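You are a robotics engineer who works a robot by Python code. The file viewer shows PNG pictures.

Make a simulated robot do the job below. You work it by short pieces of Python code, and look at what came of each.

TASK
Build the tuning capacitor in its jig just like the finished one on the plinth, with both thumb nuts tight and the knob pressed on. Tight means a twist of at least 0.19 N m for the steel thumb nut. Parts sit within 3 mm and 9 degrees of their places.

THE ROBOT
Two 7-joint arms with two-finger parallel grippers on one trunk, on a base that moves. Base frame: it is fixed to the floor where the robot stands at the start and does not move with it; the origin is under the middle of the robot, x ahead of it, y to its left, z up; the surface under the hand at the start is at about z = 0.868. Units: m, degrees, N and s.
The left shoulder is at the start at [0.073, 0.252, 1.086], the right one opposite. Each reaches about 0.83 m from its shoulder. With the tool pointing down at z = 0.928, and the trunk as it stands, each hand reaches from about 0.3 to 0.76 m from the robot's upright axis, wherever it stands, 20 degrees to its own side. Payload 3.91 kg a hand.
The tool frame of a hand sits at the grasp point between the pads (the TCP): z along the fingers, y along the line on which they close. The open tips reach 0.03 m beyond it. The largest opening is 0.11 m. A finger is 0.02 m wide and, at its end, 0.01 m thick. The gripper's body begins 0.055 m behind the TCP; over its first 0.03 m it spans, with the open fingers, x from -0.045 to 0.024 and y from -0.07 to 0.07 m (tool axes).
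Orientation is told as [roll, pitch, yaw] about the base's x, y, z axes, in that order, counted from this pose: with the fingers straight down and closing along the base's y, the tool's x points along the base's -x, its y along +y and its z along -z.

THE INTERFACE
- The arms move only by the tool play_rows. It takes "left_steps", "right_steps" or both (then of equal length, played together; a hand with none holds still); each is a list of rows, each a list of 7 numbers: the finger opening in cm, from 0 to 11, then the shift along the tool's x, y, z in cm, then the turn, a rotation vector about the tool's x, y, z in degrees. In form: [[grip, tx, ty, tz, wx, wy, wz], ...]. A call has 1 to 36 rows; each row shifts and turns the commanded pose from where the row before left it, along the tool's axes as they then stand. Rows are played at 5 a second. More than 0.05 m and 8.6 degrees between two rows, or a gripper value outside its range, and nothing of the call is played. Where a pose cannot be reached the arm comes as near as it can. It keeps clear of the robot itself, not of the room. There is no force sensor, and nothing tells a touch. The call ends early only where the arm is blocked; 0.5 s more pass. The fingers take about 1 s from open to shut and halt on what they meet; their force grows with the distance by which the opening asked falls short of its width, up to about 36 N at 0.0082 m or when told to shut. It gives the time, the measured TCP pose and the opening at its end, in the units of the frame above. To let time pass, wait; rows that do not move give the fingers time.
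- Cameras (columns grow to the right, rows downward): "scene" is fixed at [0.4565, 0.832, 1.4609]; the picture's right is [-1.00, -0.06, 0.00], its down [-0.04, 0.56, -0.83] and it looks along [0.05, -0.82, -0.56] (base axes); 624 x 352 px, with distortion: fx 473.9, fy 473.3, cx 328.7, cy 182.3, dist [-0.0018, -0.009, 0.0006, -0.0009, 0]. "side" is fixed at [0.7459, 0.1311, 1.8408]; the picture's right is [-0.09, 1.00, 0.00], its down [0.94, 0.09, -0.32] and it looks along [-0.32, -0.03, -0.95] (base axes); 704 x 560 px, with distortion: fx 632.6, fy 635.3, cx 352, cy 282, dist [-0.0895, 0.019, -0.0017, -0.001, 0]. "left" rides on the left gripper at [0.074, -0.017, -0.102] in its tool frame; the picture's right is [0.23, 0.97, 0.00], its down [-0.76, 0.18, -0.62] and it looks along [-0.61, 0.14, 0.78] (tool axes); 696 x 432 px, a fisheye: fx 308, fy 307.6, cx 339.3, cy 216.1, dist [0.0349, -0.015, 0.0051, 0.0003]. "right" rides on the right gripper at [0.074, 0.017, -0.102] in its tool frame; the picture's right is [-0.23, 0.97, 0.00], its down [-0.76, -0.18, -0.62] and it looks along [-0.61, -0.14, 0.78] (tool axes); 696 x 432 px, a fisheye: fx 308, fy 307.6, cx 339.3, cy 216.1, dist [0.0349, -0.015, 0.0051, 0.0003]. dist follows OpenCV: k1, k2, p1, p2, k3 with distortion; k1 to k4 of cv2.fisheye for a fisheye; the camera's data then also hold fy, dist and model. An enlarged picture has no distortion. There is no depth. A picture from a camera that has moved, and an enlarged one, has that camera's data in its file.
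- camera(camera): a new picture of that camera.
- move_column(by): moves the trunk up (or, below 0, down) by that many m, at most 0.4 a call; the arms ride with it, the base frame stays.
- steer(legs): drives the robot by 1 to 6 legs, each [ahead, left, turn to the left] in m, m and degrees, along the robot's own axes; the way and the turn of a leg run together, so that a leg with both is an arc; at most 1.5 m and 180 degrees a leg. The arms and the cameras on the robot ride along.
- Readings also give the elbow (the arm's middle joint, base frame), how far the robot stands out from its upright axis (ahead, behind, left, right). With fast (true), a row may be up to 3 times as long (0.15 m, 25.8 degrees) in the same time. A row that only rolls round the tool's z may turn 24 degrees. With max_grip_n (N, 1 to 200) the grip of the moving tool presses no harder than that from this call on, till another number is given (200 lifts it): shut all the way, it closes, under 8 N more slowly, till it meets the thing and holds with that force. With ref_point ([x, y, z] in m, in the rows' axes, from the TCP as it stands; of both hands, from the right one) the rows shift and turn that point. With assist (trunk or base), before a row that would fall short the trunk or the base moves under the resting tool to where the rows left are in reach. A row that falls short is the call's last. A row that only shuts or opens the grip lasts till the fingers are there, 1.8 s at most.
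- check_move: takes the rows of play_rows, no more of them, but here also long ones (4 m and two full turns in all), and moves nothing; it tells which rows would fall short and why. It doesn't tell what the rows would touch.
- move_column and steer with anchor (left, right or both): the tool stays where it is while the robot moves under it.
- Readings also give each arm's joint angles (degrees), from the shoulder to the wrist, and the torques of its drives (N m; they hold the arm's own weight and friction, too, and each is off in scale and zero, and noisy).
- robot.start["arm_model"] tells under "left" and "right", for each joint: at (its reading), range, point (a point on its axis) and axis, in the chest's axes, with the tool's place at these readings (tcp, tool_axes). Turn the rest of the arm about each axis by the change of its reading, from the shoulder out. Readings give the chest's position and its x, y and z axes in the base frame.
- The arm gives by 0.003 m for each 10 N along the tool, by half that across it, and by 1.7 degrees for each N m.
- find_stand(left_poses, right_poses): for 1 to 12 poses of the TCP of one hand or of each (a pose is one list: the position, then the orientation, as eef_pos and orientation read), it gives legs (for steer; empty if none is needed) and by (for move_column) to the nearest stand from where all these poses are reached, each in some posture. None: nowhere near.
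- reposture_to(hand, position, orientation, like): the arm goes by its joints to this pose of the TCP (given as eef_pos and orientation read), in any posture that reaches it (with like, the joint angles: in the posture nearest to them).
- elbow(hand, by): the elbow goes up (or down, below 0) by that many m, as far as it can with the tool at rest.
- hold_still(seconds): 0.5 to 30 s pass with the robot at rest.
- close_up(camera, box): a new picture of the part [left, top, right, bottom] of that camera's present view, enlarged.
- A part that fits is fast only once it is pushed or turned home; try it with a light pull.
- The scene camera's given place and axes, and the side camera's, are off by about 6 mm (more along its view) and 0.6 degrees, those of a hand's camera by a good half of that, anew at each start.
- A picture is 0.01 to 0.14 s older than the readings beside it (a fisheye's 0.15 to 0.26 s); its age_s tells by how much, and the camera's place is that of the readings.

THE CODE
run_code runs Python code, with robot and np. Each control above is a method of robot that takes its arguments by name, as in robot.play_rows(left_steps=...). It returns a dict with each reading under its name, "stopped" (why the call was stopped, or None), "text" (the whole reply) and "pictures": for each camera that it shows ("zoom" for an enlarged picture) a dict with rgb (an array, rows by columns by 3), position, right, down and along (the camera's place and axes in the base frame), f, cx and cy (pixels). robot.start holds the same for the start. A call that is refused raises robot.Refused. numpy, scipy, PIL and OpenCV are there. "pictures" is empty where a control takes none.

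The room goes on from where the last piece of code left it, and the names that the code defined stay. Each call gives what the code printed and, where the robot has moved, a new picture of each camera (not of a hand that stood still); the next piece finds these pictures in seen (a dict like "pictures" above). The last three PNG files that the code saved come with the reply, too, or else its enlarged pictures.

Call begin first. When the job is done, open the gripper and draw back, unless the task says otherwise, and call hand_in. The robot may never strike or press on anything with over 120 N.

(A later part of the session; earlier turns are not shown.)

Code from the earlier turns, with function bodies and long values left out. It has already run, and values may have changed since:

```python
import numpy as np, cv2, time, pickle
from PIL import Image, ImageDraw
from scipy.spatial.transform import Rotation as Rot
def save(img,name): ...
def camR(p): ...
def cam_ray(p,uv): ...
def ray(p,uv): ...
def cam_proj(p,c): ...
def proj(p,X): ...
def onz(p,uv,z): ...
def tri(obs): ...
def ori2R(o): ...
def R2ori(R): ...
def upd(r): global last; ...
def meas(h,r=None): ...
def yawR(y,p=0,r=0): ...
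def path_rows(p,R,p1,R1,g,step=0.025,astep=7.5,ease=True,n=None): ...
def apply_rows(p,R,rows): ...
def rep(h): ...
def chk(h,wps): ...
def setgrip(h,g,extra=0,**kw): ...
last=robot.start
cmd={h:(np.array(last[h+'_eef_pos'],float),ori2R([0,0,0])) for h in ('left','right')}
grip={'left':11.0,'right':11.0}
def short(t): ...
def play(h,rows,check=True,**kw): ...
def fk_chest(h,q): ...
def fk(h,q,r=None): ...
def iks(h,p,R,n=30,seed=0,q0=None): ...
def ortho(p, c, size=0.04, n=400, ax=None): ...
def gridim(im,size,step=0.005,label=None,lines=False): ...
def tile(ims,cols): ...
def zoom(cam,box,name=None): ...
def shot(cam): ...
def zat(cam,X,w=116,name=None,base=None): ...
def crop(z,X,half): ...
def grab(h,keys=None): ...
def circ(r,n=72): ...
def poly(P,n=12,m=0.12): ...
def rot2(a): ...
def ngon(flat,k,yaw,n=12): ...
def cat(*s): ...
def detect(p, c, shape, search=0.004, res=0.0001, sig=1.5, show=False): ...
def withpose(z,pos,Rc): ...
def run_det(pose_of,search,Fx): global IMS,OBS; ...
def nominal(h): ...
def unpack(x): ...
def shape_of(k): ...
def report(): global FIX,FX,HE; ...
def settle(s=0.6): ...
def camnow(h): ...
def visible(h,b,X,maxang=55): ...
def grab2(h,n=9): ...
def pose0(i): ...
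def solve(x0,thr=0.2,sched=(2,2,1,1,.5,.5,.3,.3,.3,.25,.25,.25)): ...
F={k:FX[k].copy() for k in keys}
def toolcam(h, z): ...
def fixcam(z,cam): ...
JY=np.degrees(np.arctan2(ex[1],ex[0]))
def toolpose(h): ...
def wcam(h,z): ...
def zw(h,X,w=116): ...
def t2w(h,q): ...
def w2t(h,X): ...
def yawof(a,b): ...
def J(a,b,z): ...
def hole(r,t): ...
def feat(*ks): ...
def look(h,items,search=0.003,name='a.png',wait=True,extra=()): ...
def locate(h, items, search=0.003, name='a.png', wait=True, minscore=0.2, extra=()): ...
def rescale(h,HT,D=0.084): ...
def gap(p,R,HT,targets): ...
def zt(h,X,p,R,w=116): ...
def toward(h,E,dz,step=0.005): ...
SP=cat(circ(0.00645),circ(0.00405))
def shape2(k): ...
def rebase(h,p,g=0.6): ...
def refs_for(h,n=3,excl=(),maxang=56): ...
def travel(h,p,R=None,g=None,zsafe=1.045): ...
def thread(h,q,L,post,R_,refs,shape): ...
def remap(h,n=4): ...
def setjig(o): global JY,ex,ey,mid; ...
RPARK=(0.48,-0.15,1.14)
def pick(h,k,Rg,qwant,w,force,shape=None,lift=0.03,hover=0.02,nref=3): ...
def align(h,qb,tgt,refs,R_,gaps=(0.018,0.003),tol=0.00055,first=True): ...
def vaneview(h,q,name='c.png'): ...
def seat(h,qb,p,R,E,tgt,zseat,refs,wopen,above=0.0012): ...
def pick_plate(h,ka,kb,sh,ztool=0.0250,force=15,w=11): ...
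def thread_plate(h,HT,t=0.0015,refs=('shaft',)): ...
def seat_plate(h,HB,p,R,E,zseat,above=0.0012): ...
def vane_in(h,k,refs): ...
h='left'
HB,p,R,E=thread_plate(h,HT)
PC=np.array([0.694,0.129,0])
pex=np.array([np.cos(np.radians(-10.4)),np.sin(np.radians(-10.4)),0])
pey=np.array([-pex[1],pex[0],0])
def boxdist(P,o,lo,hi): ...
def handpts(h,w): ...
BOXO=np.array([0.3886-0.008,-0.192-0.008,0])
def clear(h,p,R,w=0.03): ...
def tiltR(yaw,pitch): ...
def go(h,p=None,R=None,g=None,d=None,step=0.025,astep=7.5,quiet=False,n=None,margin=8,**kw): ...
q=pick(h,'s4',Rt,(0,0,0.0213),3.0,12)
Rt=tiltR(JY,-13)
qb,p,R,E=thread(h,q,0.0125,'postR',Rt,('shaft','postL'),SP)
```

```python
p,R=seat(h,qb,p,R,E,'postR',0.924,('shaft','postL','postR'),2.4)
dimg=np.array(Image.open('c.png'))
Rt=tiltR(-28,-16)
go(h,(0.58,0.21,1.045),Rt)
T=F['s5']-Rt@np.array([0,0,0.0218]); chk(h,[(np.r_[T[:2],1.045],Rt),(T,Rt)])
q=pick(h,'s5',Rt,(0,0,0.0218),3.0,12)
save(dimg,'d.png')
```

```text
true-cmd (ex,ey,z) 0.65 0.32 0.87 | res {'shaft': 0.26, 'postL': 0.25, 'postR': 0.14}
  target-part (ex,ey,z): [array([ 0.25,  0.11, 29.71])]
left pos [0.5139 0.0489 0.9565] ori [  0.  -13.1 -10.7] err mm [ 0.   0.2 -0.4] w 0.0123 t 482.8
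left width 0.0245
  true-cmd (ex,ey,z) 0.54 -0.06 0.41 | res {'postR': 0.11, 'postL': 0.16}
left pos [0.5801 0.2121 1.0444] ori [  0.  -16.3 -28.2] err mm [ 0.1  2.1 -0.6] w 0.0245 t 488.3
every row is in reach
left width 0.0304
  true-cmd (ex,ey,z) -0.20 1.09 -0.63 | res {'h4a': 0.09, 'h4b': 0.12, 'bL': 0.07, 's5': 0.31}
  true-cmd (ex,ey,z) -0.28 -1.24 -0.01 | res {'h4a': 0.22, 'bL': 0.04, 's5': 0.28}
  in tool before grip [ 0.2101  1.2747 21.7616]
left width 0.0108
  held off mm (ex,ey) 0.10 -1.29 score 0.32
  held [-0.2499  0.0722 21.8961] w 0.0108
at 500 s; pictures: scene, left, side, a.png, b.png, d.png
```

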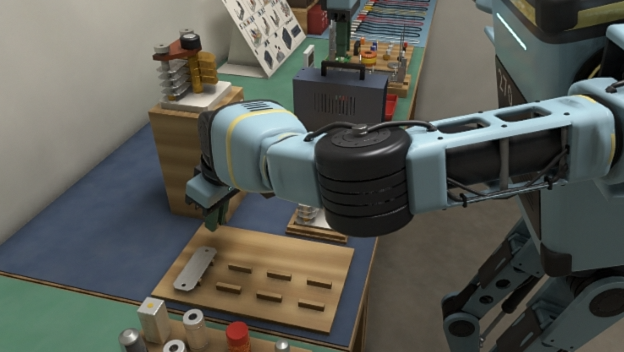

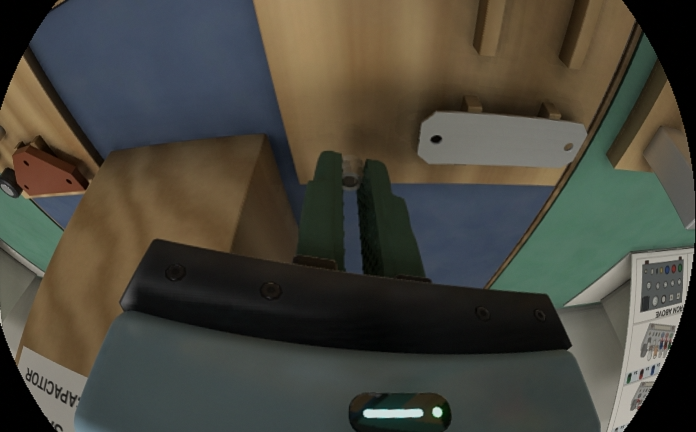

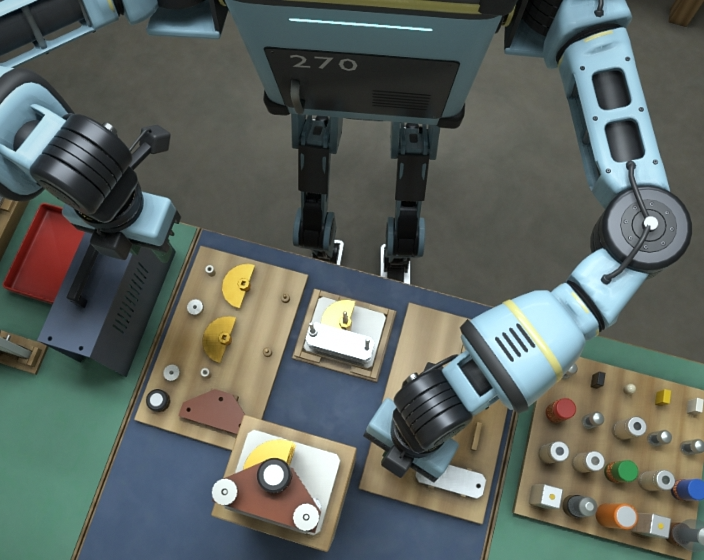

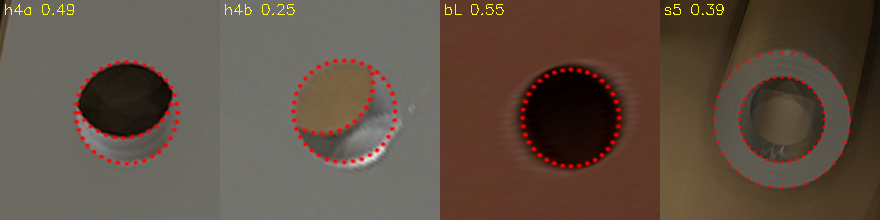

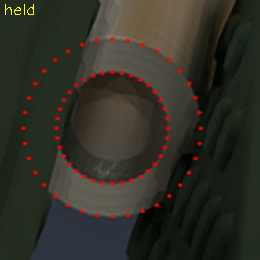

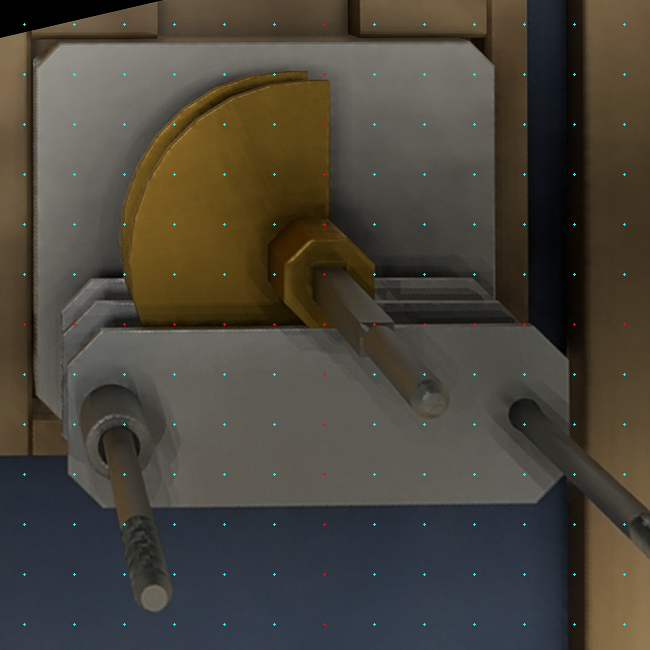

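```python
travel(h,(0.59,0.22,1.045),Rt)
Rt=tiltR(JY,-16)
qb,p,R,E=thread(h,q,0.0125,'postL',Rt,('shaft','postR'),SP)
```

```text
true-cmd (ex,ey,z) -0.38 -0.66 0.48 | res {'shaft': 0.07, 'postR': 0.1}
  target-part (ex,ey,z): [array([  0.26,   0.66, -18.5 ])]
  true-cmd (ex,ey,z) -1.08 -0.24 -0.14 | res {'shaft': 0.05, 'postR': 0.05}
  target-part (ex,ey,z): [array([ 0.7 , -0.23, -2.39])]
  true-cmd (ex,ey,z) -0.57 0.20 0.33 | res {'shaft': 0.04, 'postR': 0.03}
  target-part (ex,ey,z): [array([-0.24, -0.54, -2.56])]
  true-cmd (ex,ey,z) -0.39 0.48 0.58 | res {'shaft': 0.05, 'postR': 0.03}
  target-part (ex,ey,z): [array([-0.27, -0.5 , -2.52])]
  true-cmd (ex,ey,z) 0.20 -0.25 0.62 | res {'shaft': 0.07, 'postR': 0.07}
  target-part (ex,ey,z): [array([-0.71,  0.54, -2.25])]
  true-cmd (ex,ey,z) -0.38 -0.64 0.65 | res {'shaft': 0.03, 'postR': 0.03}
  target-part (ex,ey,z): [array([0.58, 0.37, 9.72])]
  held off mm (ex,ey) 0.00 -0.00 score 0.30
  w 0.0108
at 515 s; pictures: scene, left, side, a.png, b.png, c.png
```

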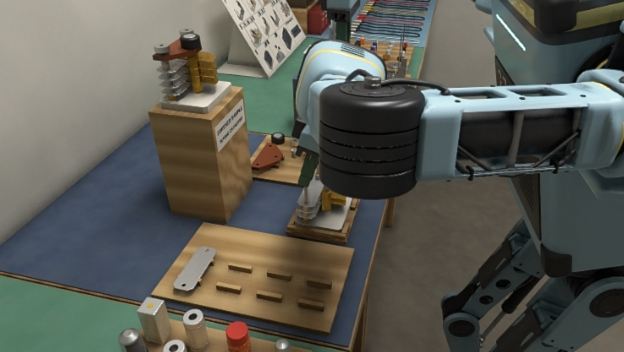

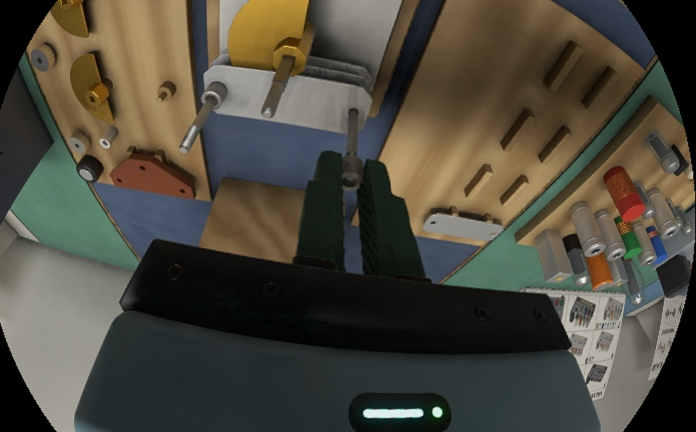

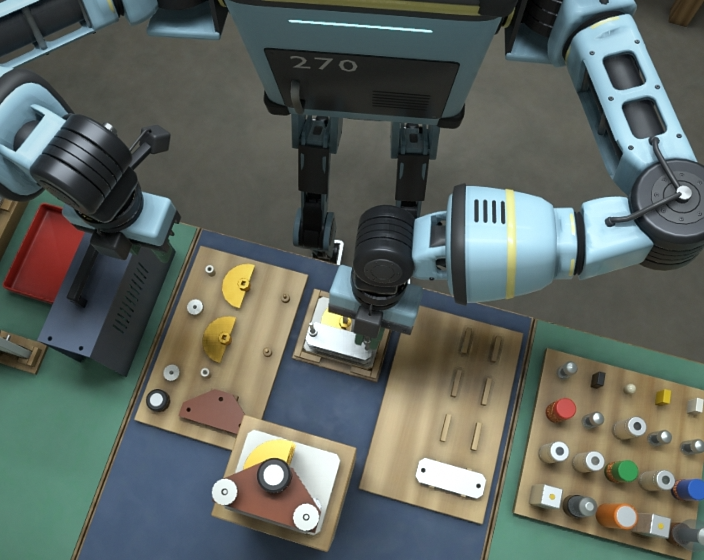

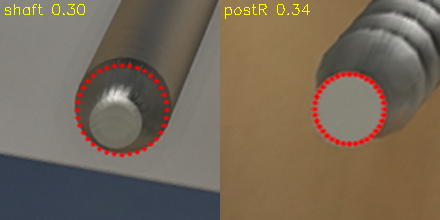

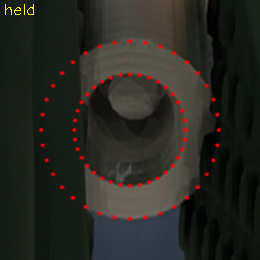

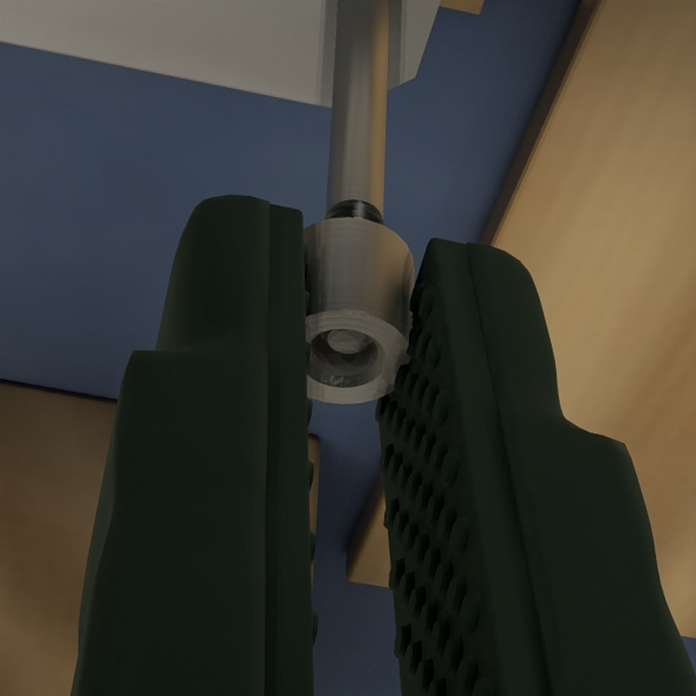

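```python
p,R=seat(h,qb,p,R,E,'postL',0.924,('shaft','postR','postL'),2.4)
dimg=np.array(Image.open('c.png'))
go(h,J(0,0,1.05),yawR(JY),quiet=True); settle(); setjig(remap(h)); F['shaftTop']=F['shaft']+[0,0,0.0012]
go('left',(0.47,0.36,1.2),yawR(0),quiet=True)
h='right'
q,qb,p,R,E=vane_in(h,'v3',('postL','v1'))
save(np.array(Image.open('e.png')),'e.png'); save(dimg,'d.png')
```

```text
true-cmd (ex,ey,z) -0.24 -0.18 0.39 | res {'shaft': 0.11, 'postR': 0.16, 'postL': 0.19}
  target-part (ex,ey,z): [array([ 0.15, -0.3 , 31.35])]
left pos [0.5294 0.1316 0.9594] ori [  0.  -16.3 -11.3] err mm [-0.5 -0.3  1.1] w 0.0108 t 519.2
left width 0.0234
  true-cmd (ex,ey,z) -1.06 0.16 0.31 | res {'shaft': 0.15, 'postR': 0.08, 'postL': 0.17}
  true-cmd (ex,ey,z) -0.27 -1.11 0.14 | res {'v3': 0.04, 'n1': 0.14, 'bS': 0.1, 'bL': 0.05}
   postR [-0.54  0.41] 0.41
   postL [-0.47  0.42] 0.28
   shaft [-0.32  0.39] 0.33
  jig yaw -10.64710020027463
jig yaw -10.633869527705622
right width 0.0335
  true-cmd (ex,ey,z) 1.31 -0.05 1.19 | res {'v3': 0.05}
  true-cmd (ex,ey,z) -0.38 0.69 0.45 | res {'l2': 0.04, 'v3': 0.11}
  in tool before grip [-0.4495 -0.6131 20.95  ]
right width 0.0177
  held off mm (ex,ey) -0.48 0.89 score 0.42
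  held [ 0.033   0.2774 20.9486] w 0.0177
  true-cmd (ex,ey,z) -1.40 -0.14 -0.04 | res {'postL': 0.05, 'v1': 0.01}
  target-part (ex,ey,z): [array([  1.52,   0.26, -17.95])]
  true-cmd (ex,ey,z) -0.60 0.60 -0.63 | res {'postL': 0.06, 'v1': 0.05}
  target-part (ex,ey,z): [array([-0.49, -0.71, -2.41])]
  true-cmd (ex,ey,z) -0.27 0.99 -0.28 | res {'postL': 0.07, 'v1': 0.05}
  target-part (ex,ey,z): [array([-0.52, -0.67, -2.46])]
  true-cmd (ex,ey,z) -0.61 0.20 -0.15 | res {'postL': 0.04, 'v1': 0.06}
  target-part (ex,ey,z): [array([ 0.13,  0.52, -2.3 ])]
  true-cmd (ex,ey,z) -0.66 -0.07 0.13 | res {'postL': 0.05, 'v1': 0.05}
  target-part (ex,ey,z): [array([ 0.1 ,  0.48, -2.27])]
  true-cmd (ex,ey,z) -0.52 -0.00 0.25 | res {'postL': 0.03, 'v1': 0.05}
  target-part (ex,ey,z): [array([-0.08,  0.12, 12.1 ])]
  held off mm (ex,ey) 0.04 0.02 score 0.41
  true-cmd (ex,ey,z) -0.82 -0.03 -0.37 | res {'postL': 0.04, 'v1': 0.05}
  target-part (ex,ey,z): [array([ 0.26,  0.11, 26.72])]
  held off mm (ex,ey) 0.02 0.02 score 0.27
at 555 s; pictures: scene, right, left, side, c.png, e.png, d.png
```

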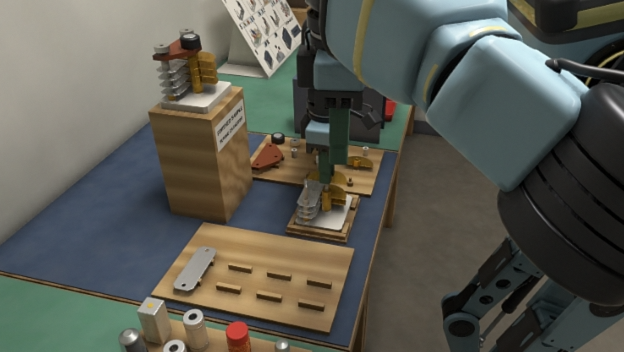

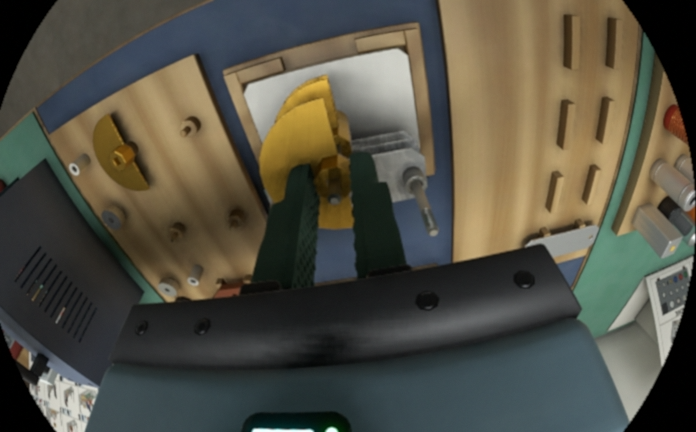

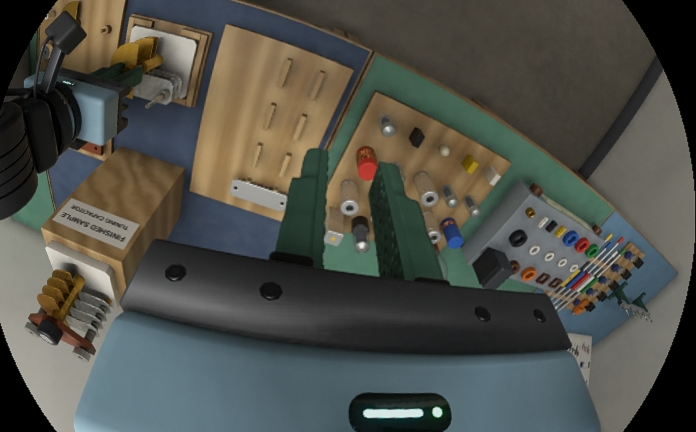

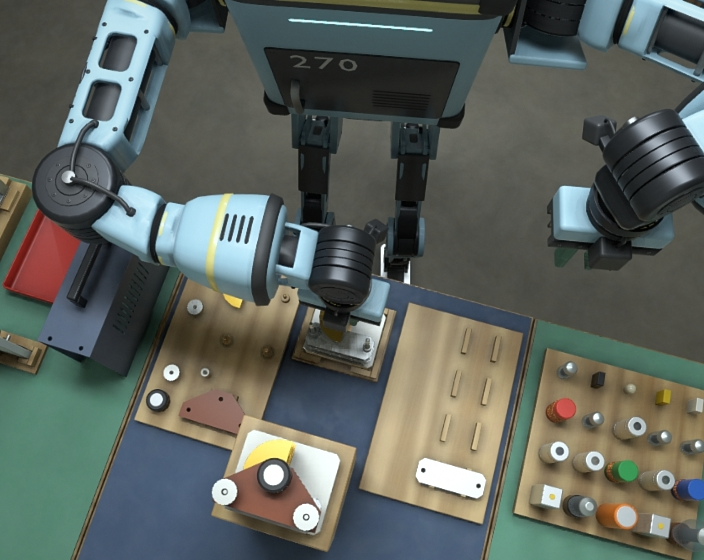

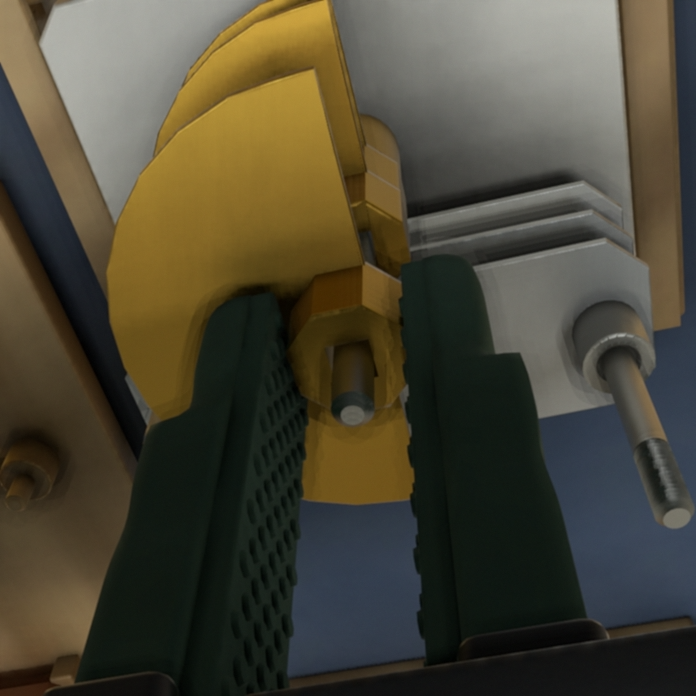

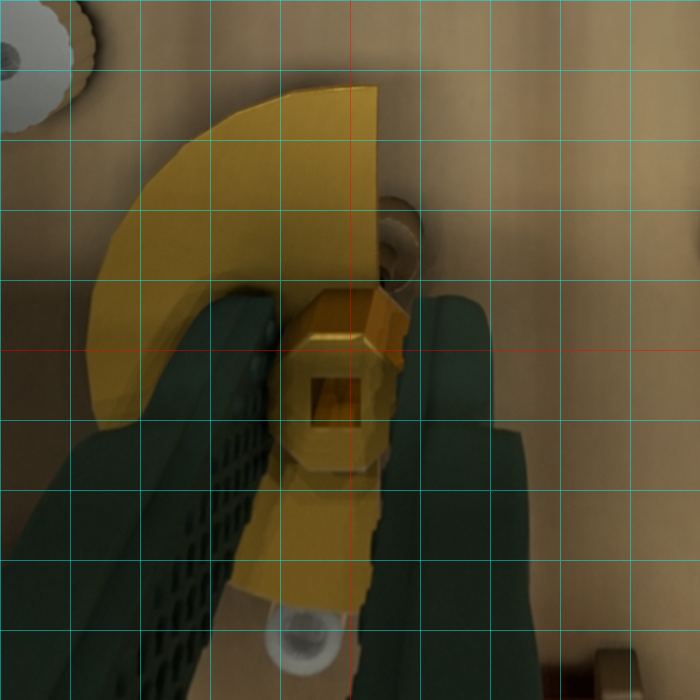

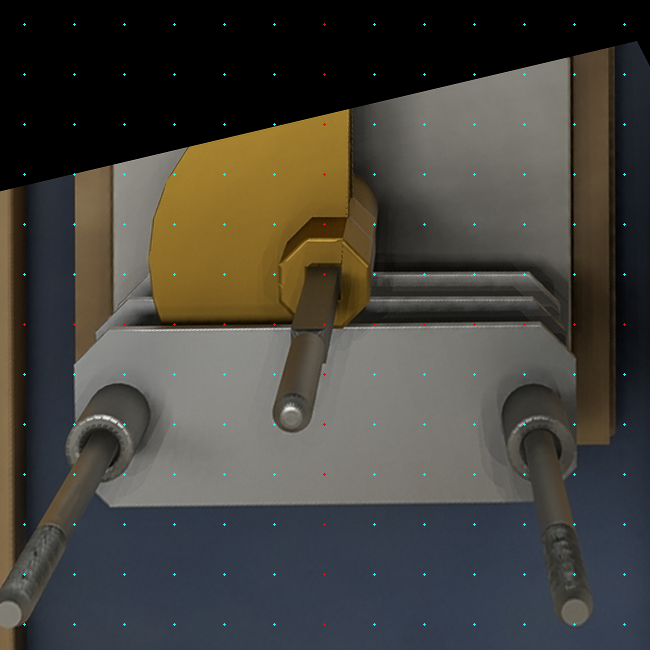

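```python
p,R=seat(h,qb,p,R,E,'shaftTop',0.9287,('postL','v1'),3.0)
dimg=np.array(Image.open('c.png'))
go('right',RPARK,yawR(-10),quiet=True)
h='left'; go(h,(0.58,0.30,1.06),yawR(-10),quiet=True)
HT=pick_plate(h,'h4a','h4b',shape2('h'))
travel(h,(0.58,0.24,1.045))
HB,p,R,E=thread_plate(h,HT)
save(dimg,'d.png')
```

```text
right pos [0.5002 0.0955 0.9657] ori [ -0.2   0.2 -10.7] err mm [-0.2  1.1  0.5] w 0.0177 t 557.2
right width 0.0295
  true-cmd (ex,ey,z) -1.07 -0.66 -0.17 | res {'shaft': 0.13, 'postL': 0.08}
left width 0.1099
  true-cmd (ex,ey,z) -0.15 -1.72 0.43 | res {'h4a': 0.04, 'h4b': 0.03}
  true-cmd (ex,ey,z) -0.42 0.98 0.48 | res {'h4a': 0.06, 'h4b': 0.06}
  in tool before grip [array([ -0.2246, -43.1013,  25.1419]), array([-0.5275, 40.8661, 25.8108])]
left width 0.102
  a off mm (ex,ey) -0.13 1.23 score 0.31
  b off mm (ex,ey) -0.30 1.02 score 0.43
  held [array([ -0.3217, -41.9241,  25.5239]), array([-0.4496, 42.0731, 26.1933])] 0.102
  true-cmd (ex,ey,z) -1.12 0.27 0.03 | res {'n1': 0.03, 'n2': 0.03, 'knob': 0.03, 'l2': 0.07}
   postR [-1.16 -0.14] 0.36
   postL [-0.85 -0.05] 0.26
   shaft [-1.05 -0.24] 0.3
  jig yaw -10.809679961829847
jig yaw -10.741392033480103
  true-cmd (ex,ey,z) -0.12 0.44 0.04 | res {'shaft': 0.02}
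  target-part (ex,ey,z): [array([ -0.11,  -0.59, -16.16]), array([  0.26,  -0.59, -15.96])]
  true-cmd (ex,ey,z) 0.04 0.36 0.27 | res {'shaft': 0.01}
  target-part (ex,ey,z): [array([-0.33, -0.04, -3.34]), array([ 0.04, -0.04, -3.14])]
  true-cmd (ex,ey,z) 0.41 -0.06 0.18 | res {'shaft': 0.25, 'postR': 0.22, 'postL': 0.12}
  target-part (ex,ey,z): [array([-0.58,  0.4 ,  5.76]), array([-0.3 ,  0.4 ,  5.95])]
at 590 s; pictures: scene, right, left, side, a.png, c.png, d.png
```

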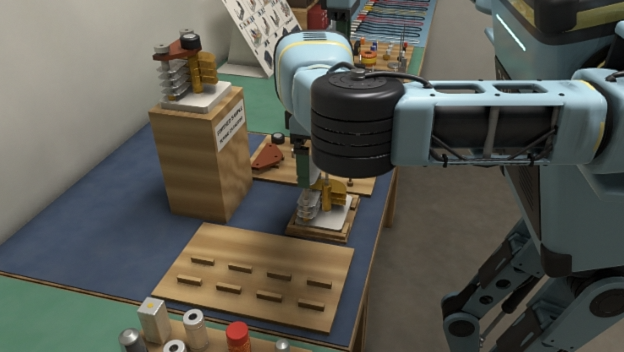

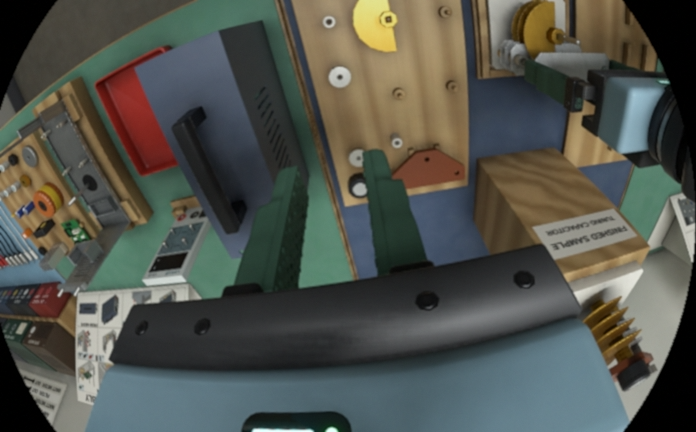

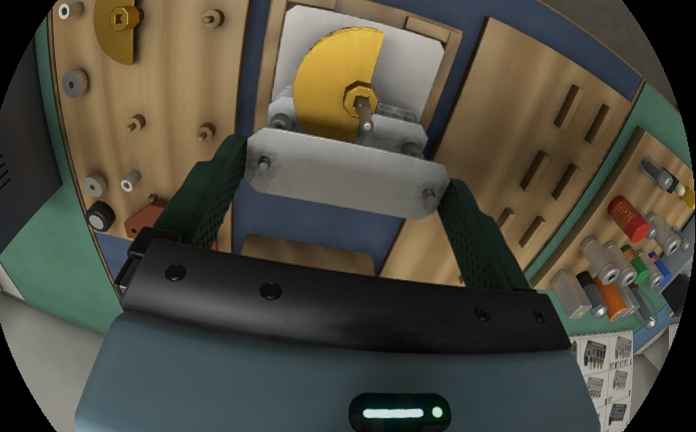

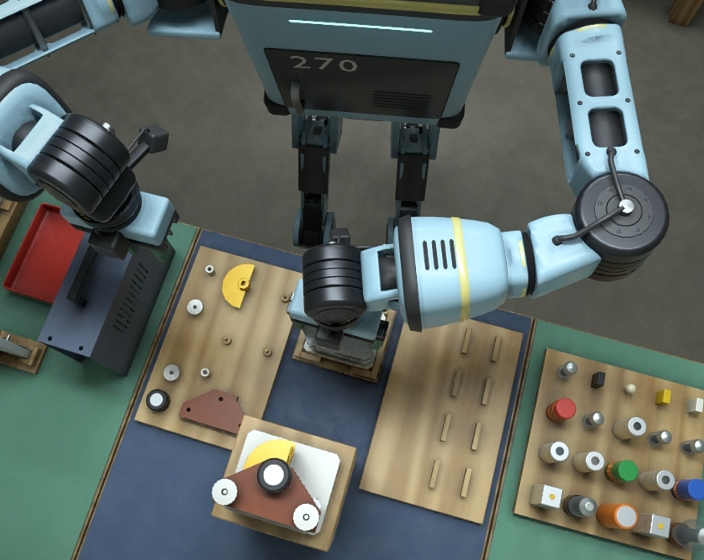

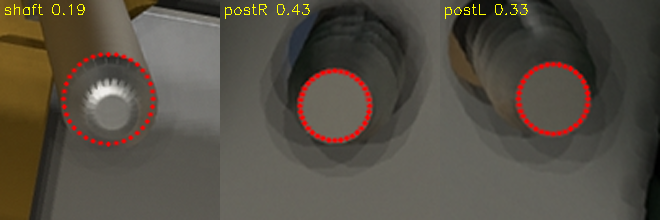

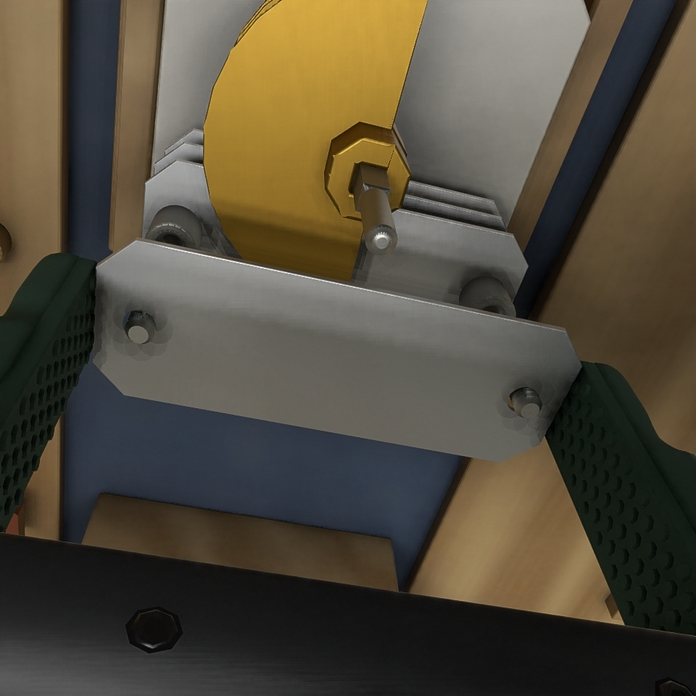

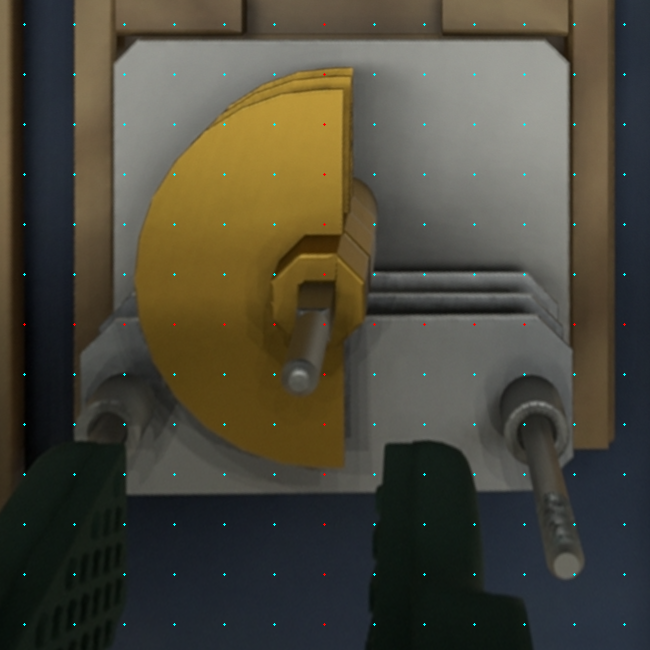

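```python
p,R=seat_plate(h,HB,p,R,E,0.9358)
dimg=np.array(Image.open('c.png'))
settle(); setjig(remap(h)); F['shaftTop']=F['shaft']+[0,0,0.0012]
go('left',(0.45,0.38,1.27),yawR(5),quiet=True)
go('right',(0.42,-0.05,1.2),yawR(-10),quiet=True); settle()
zb1=wcam('side',zoom('side',[20,185,200,385],'a.png')); zb2=wcam('scene',zoom('scene',[280,50,400,150],'b.png'))
save(dimg,'d.png')
```

```text
true-cmd (ex,ey,z) 0.11 -0.24 0.11 | res {'shaft': 0.22, 'postR': 0.1, 'postL': 0.25}
  target-part (ex,ey,z): [array([-0.02,  0.33, 23.25]), array([ 0.26,  0.33, 23.42])]
left pos [0.5276 0.0892 0.9644] ori [  0.3  -0.1 -10.4] err mm [0.7 0.3 0.2] w 0.102 t 594.4
left width 0.1099
  true-cmd (ex,ey,z) 0.18 -0.29 0.61 | res {'shaft': 0.16, 'postR': 0.06, 'postL': 0.16}
  true-cmd (ex,ey,z) -0.00 -0.23 0.10 | res {'n1': 0.07, 'n2': 0.03, 'knob': 0.11, 'l2': 0.14}
   postR [-1.04 -0.13] 0.37
   postL [-1.08 -0.05] 0.26
   shaft [-0.92 -0.23] 0.31
  jig yaw -10.571106230744585
jig yaw -10.538736347612938
at 605 s; pictures: scene, right, left, side, a.png, b.png, d.png
```

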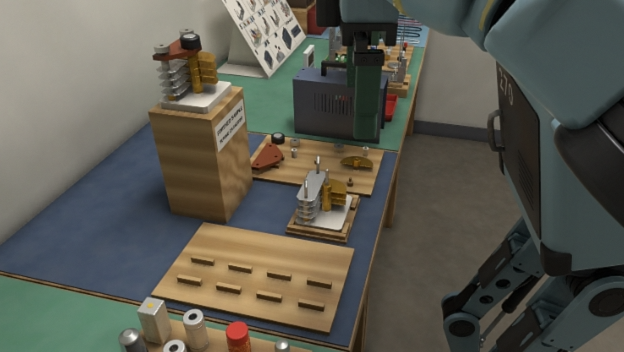

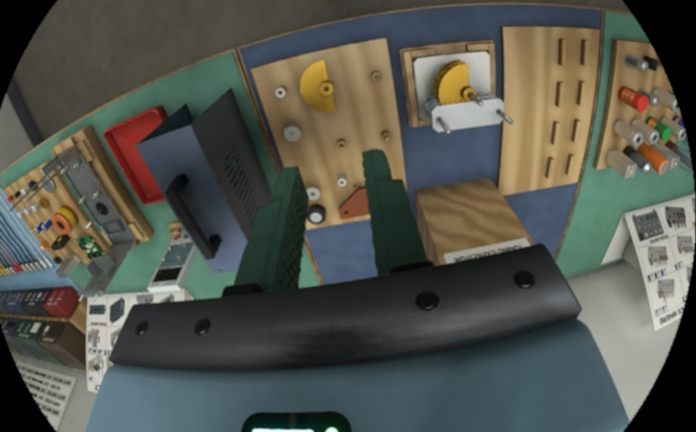

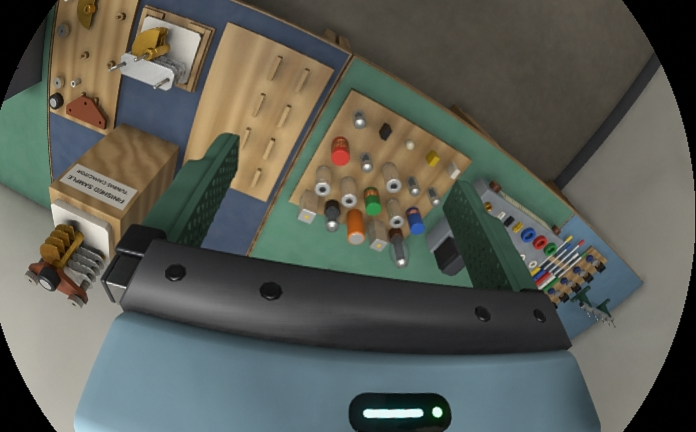

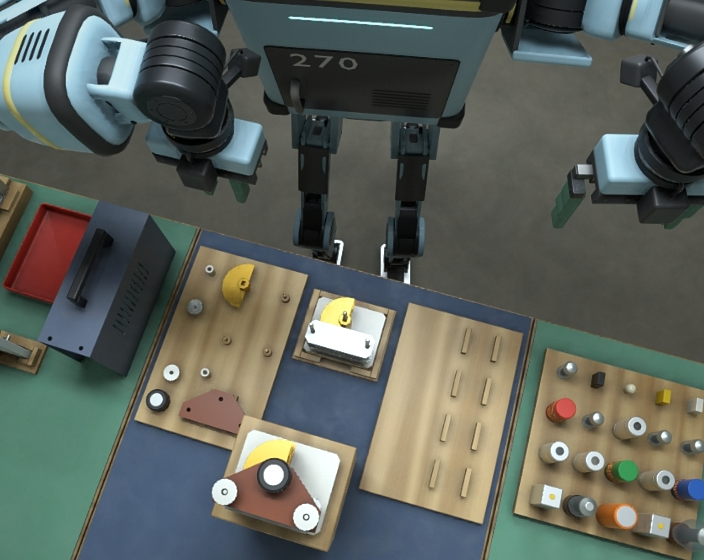

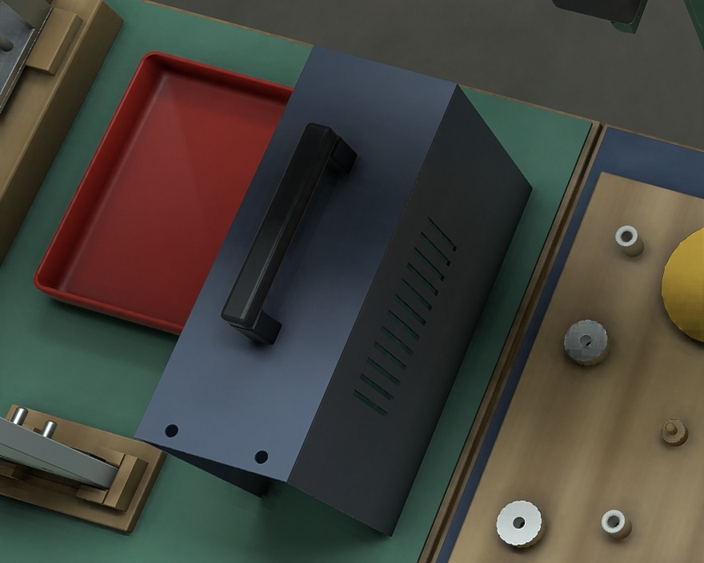

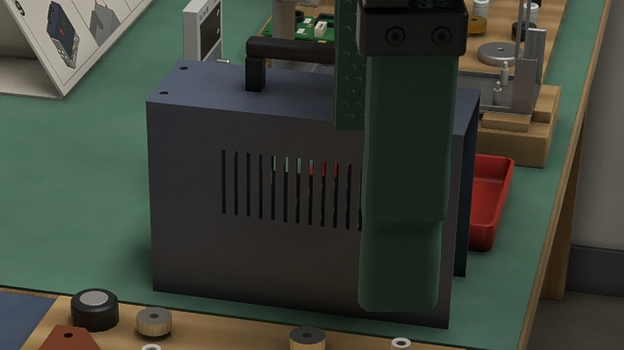

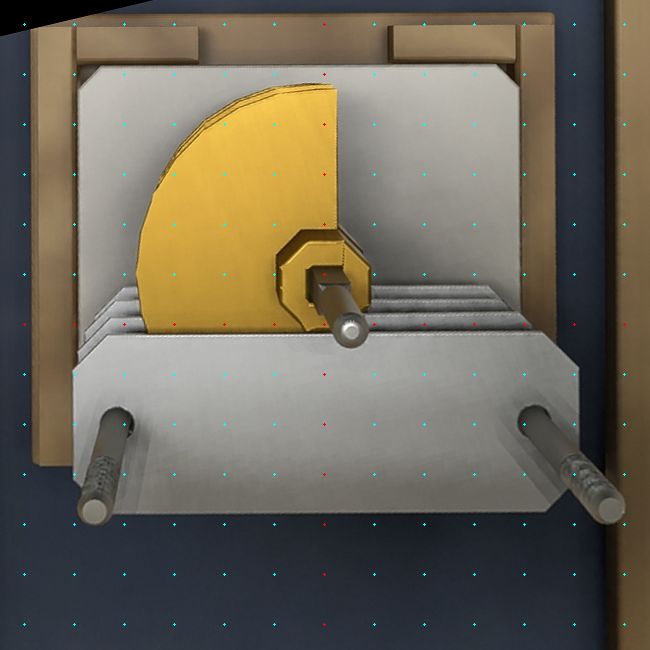

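```python
Xb,e=tri([(zb1,(288,481)),(zb2,(146,101))]); print(Xb,e)
print(tri([(zb1,(391,536)),(zb2,(153,290))]), tri([(zb1,(531,189)),(zb2,(449,327))]))
for uv in [(288,481),(457,84),(313,46),(136,437)]: print(onz(zb1,uv,Xb[2]))
print('handle',tri([(zb1,(233,316)),(zb2,(248,39))]))
BOXO=onz(zb1,(457,84),Xb[2]); BOXO[2]=0
def clear(h,p,R,w=0.03):
    H=handpts(h,w); P=p+H[:,:3]@R.T
    d1=np.minimum(boxdist(P,PC,(0,-0.14,0.8),(0.119,0,1.088)),boxdist(P,PC,(0.005,-0.13,1.0),(0.115,-0.012,1.21)))-H[:,3]
    d2=np.minimum(boxdist(P,BOXO,(0,-0.078,0.8),(0.222,0,Xb[2])),boxdist(P,BOXO,(0.05,-0.05,0.8),(0.17,-0.027,Xb[2]+0.036)))-H[:,3]
    return round(d1.min()*1000),round(d2.min()*1000)
for k,qz in(('v1',.0205),('l1',.012),('l2',.012),('n1',.02),('n2',.02),('knob',.014)):
    print(k,[(yw,clear('right',F[k]+[0,0,qz],yawR(yw),0.04)) for yw in(-10,-40,-70,-100)])
c=(F['bR']+F['bL'])/2
print('bridge',[(yw,pt,clear('right',c+[0,0,.02],tiltR(yw,pt),0.11 if yw==-10.6 else 0.065)) for yw,pt in((-10.6,0),(-10.6,-15),(-10.6,-25),(-100.6,0),(79.4,0))])
```

```text
[ 0.605  -0.2441  1.0105] [0.0001 0.0001]
(array([ 0.6052, -0.2453,  0.8611]), array([0., 0.])) (array([ 0.3875, -0.2053,  0.8615]), array([0.0011, 0.0011]))
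[ 0.6051 -0.2441  1.0105]
[ 0.388  -0.2042  1.0105]
[ 0.3733 -0.2848  1.0105]
[ 0.5905 -0.3237  1.0105]
handle (array([ 0.5354, -0.2725,  1.0468]), array([0.0008, 0.0008]))
v1 [(-10, (168, 67)), (-40, (165, 64)), (-70, (165, 83)), (-100, (162, 91))]
l1 [(-10, (209, 5)), (-40, (203, 2)), (-70, (205, 26)), (-100, (194, 28))]
l2 [(-10, (59, 55)), (-40, (62, 53)), (-70, (63, 69)), (-100, (31, 77))]
n1 [(-10, (162, 2)), (-40, (157, 0)), (-70, (156, 16)), (-100, (138, 26))]
n2 [(-10, (101, 3)), (-40, (101, 1)), (-70, (88, 17)), (-100, (69, 27))]
knob [(-10, (106, 0)), (-40, (103, 2)), (-70, (76, 11)), (-100, (72, 22))]
bridge [(-10.6, 0, (4, 86)), (-10.6, -15, (4, 85)), (-10.6, -25, (8, 85)), (-100.6, 0, (-23, 116)), (79.4, 0, (13, 58))]
at 605 s; pictures: none, as the robot has not moved
```

```python
go('left',(0.47,0.36,1.2),yawR(0),quiet=True)
h='right'
q,qb,p,R,E=vane_in(h,'v1',('postL','n1'))
save(np.array(Image.open('e.png')),'e.png')
```

```text
right width 0.0334
  true-cmd (ex,ey,z) 0.33 -0.86 1.26 | res {'l1': 0.09, 'v1': 0.15}
  true-cmd (ex,ey,z) -0.87 -0.62 -0.07 | res {'l1': 0.13, 'v1': 0.12}
  in tool before grip [-0.9439  0.5773 20.433 ]
right width 0.0174
  held off mm (ex,ey) -0.43 -0.29 score 0.43
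  held [-0.518   0.2887 20.4348] w 0.0174
  true-cmd (ex,ey,z) -1.05 -0.20 -0.21 | res {'postL': 0.11, 'n1': 0.09}
  target-part (ex,ey,z): [array([  1.09,   0.33, -17.79])]
  true-cmd (ex,ey,z) -0.54 0.39 -0.12 | res {'postL': 0.09, 'n1': 0.07}
  target-part (ex,ey,z): [array([-0.28, -0.5 , -3.09])]
  true-cmd (ex,ey,z) -0.54 0.69 -0.22 | res {'postL': 0.13, 'n1': 0.09}
  target-part (ex,ey,z): [array([-0.12, -0.53, -2.69])]
  true-cmd (ex,ey,z) -0.48 0.97 0.02 | res {'postL': 0.12, 'n1': 0.09}
  target-part (ex,ey,z): [array([-0.11, -0.49, -2.63])]
  true-cmd (ex,ey,z) -1.06 0.07 -0.93 | res {'postL': 0.13, 'n1': 0.07}
  target-part (ex,ey,z): [array([ 0.54,  0.71, -1.39])]
  true-cmd (ex,ey,z) -0.27 0.49 -0.41 | res {'postL': 0.07, 'n1': 0.05}
  target-part (ex,ey,z): [array([-0.52, -0.11, 12.6 ])]
  held off mm (ex,ey) 0.02 -0.02 score 0.43
  true-cmd (ex,ey,z) -0.46 0.39 0.02 | res {'postL': 0.05, 'n1': 0.04}
  target-part (ex,ey,z): [array([-0.08,  0.  , 26.17])]
  held off mm (ex,ey) 0.01 -0.00 score 0.30
at 634 s; pictures: scene, right, left, side, a.png, c.png, e.png
```

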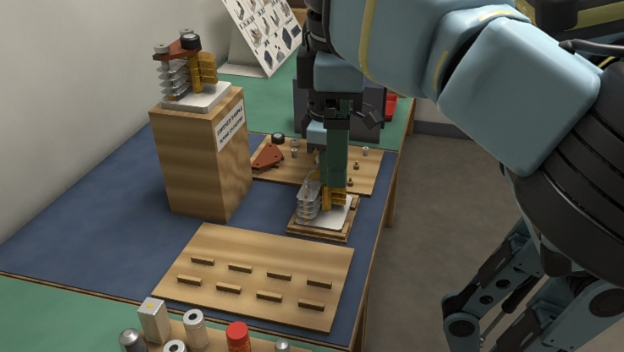

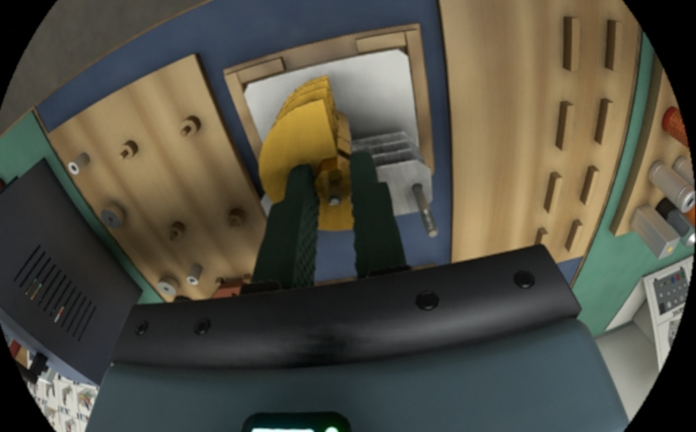

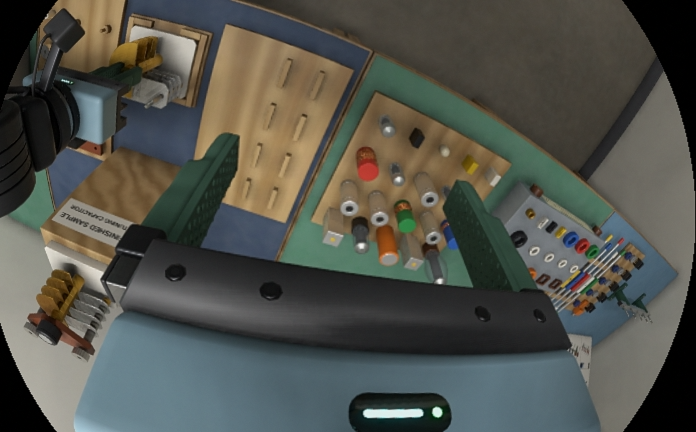

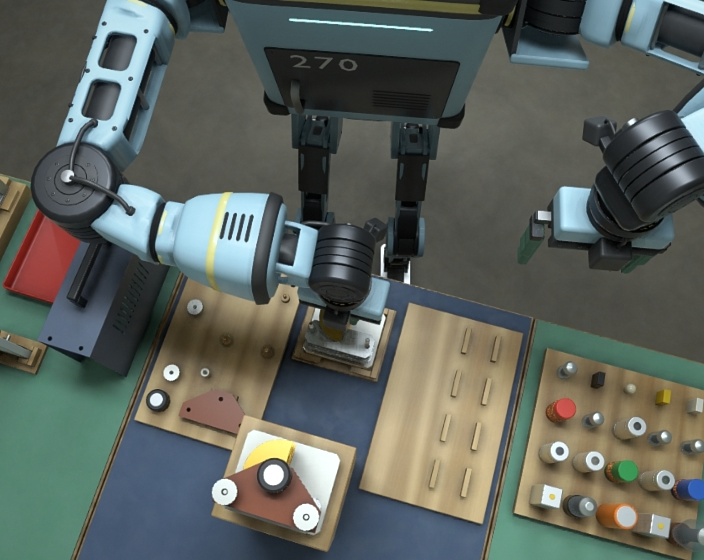

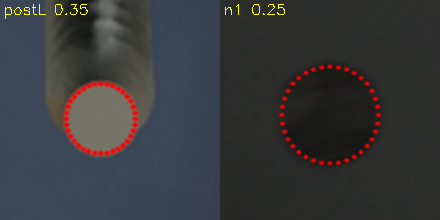

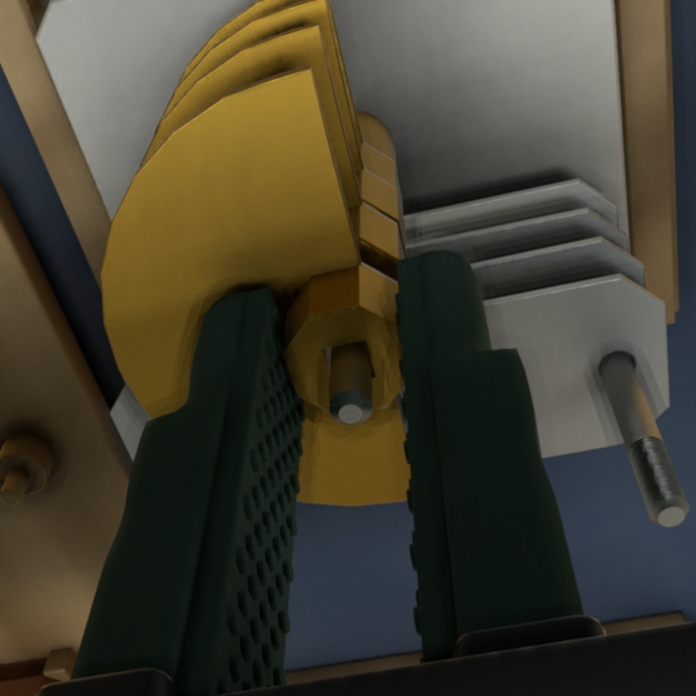

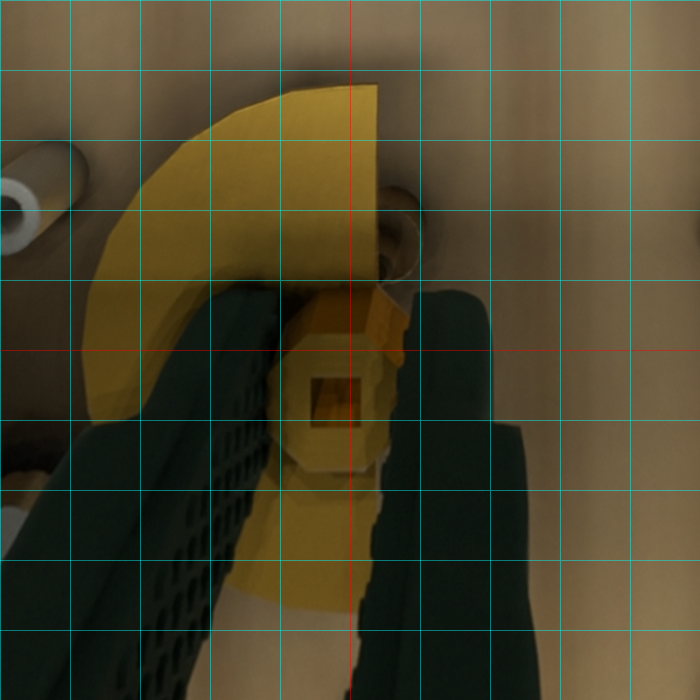

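```python
p,R=seat(h,qb,p,R,E,'shaftTop',0.9422,('postL','n1'),3.0)
dimg=np.array(Image.open('c.png'))
Rj=yawR(JY)
q=pick(h,'l2',Rj,(0,0,0.020),3.0,15)
qb,p,R,E=thread(h,q,0.0205,'postR',Rj,('shaft','postL'),SP)
save(dimg,'d.png')
```

```text
right pos [0.4985 0.0939 0.9781] ori [  0.    0.  -10.3] err mm [-0.3  0.2  0.3] w 0.0174 t 635.0
right width 0.0296
  true-cmd (ex,ey,z) -0.72 -0.65 -0.02 | res {'shaft': 0.13, 'postL': 0.1}
  true-cmd (ex,ey,z) 0.83 0.00 0.16 | res {'bR': 0.16, 'bL': 0.04, 'l2': 0.13}
  true-cmd (ex,ey,z) 0.56 0.09 0.39 | res {'n1': 0.07, 'bL': 0.06}
  in tool before grip [ 0.552  -0.0806 20.3869]
right width 0.0121
  held off mm (ex,ey) 0.24 0.27 score 0.20
  held [ 0.3064  0.1911 20.3869] w 0.0121
  true-cmd (ex,ey,z) -1.92 0.36 -0.23 | res {'shaft': 0.06, 'postL': 0.0}
  target-part (ex,ey,z): [array([  1.93,  -0.36, -17.77])]
  true-cmd (ex,ey,z) -1.34 -0.19 -1.01 | res {'shaft': 0.15, 'postL': 0.11}
  target-part (ex,ey,z): [array([-0.2 ,  0.47, -2.22])]
  true-cmd (ex,ey,z) -1.24 0.12 -0.37 | res {'shaft': 0.11, 'postL': 0.09}
  target-part (ex,ey,z): [array([-0.11, -0.3 ,  9.14])]
  held off mm (ex,ey) -0.04 0.06 score 0.20
  w 0.0121
at 661 s; pictures: scene, right, side, b.png, c.png, d.png
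```

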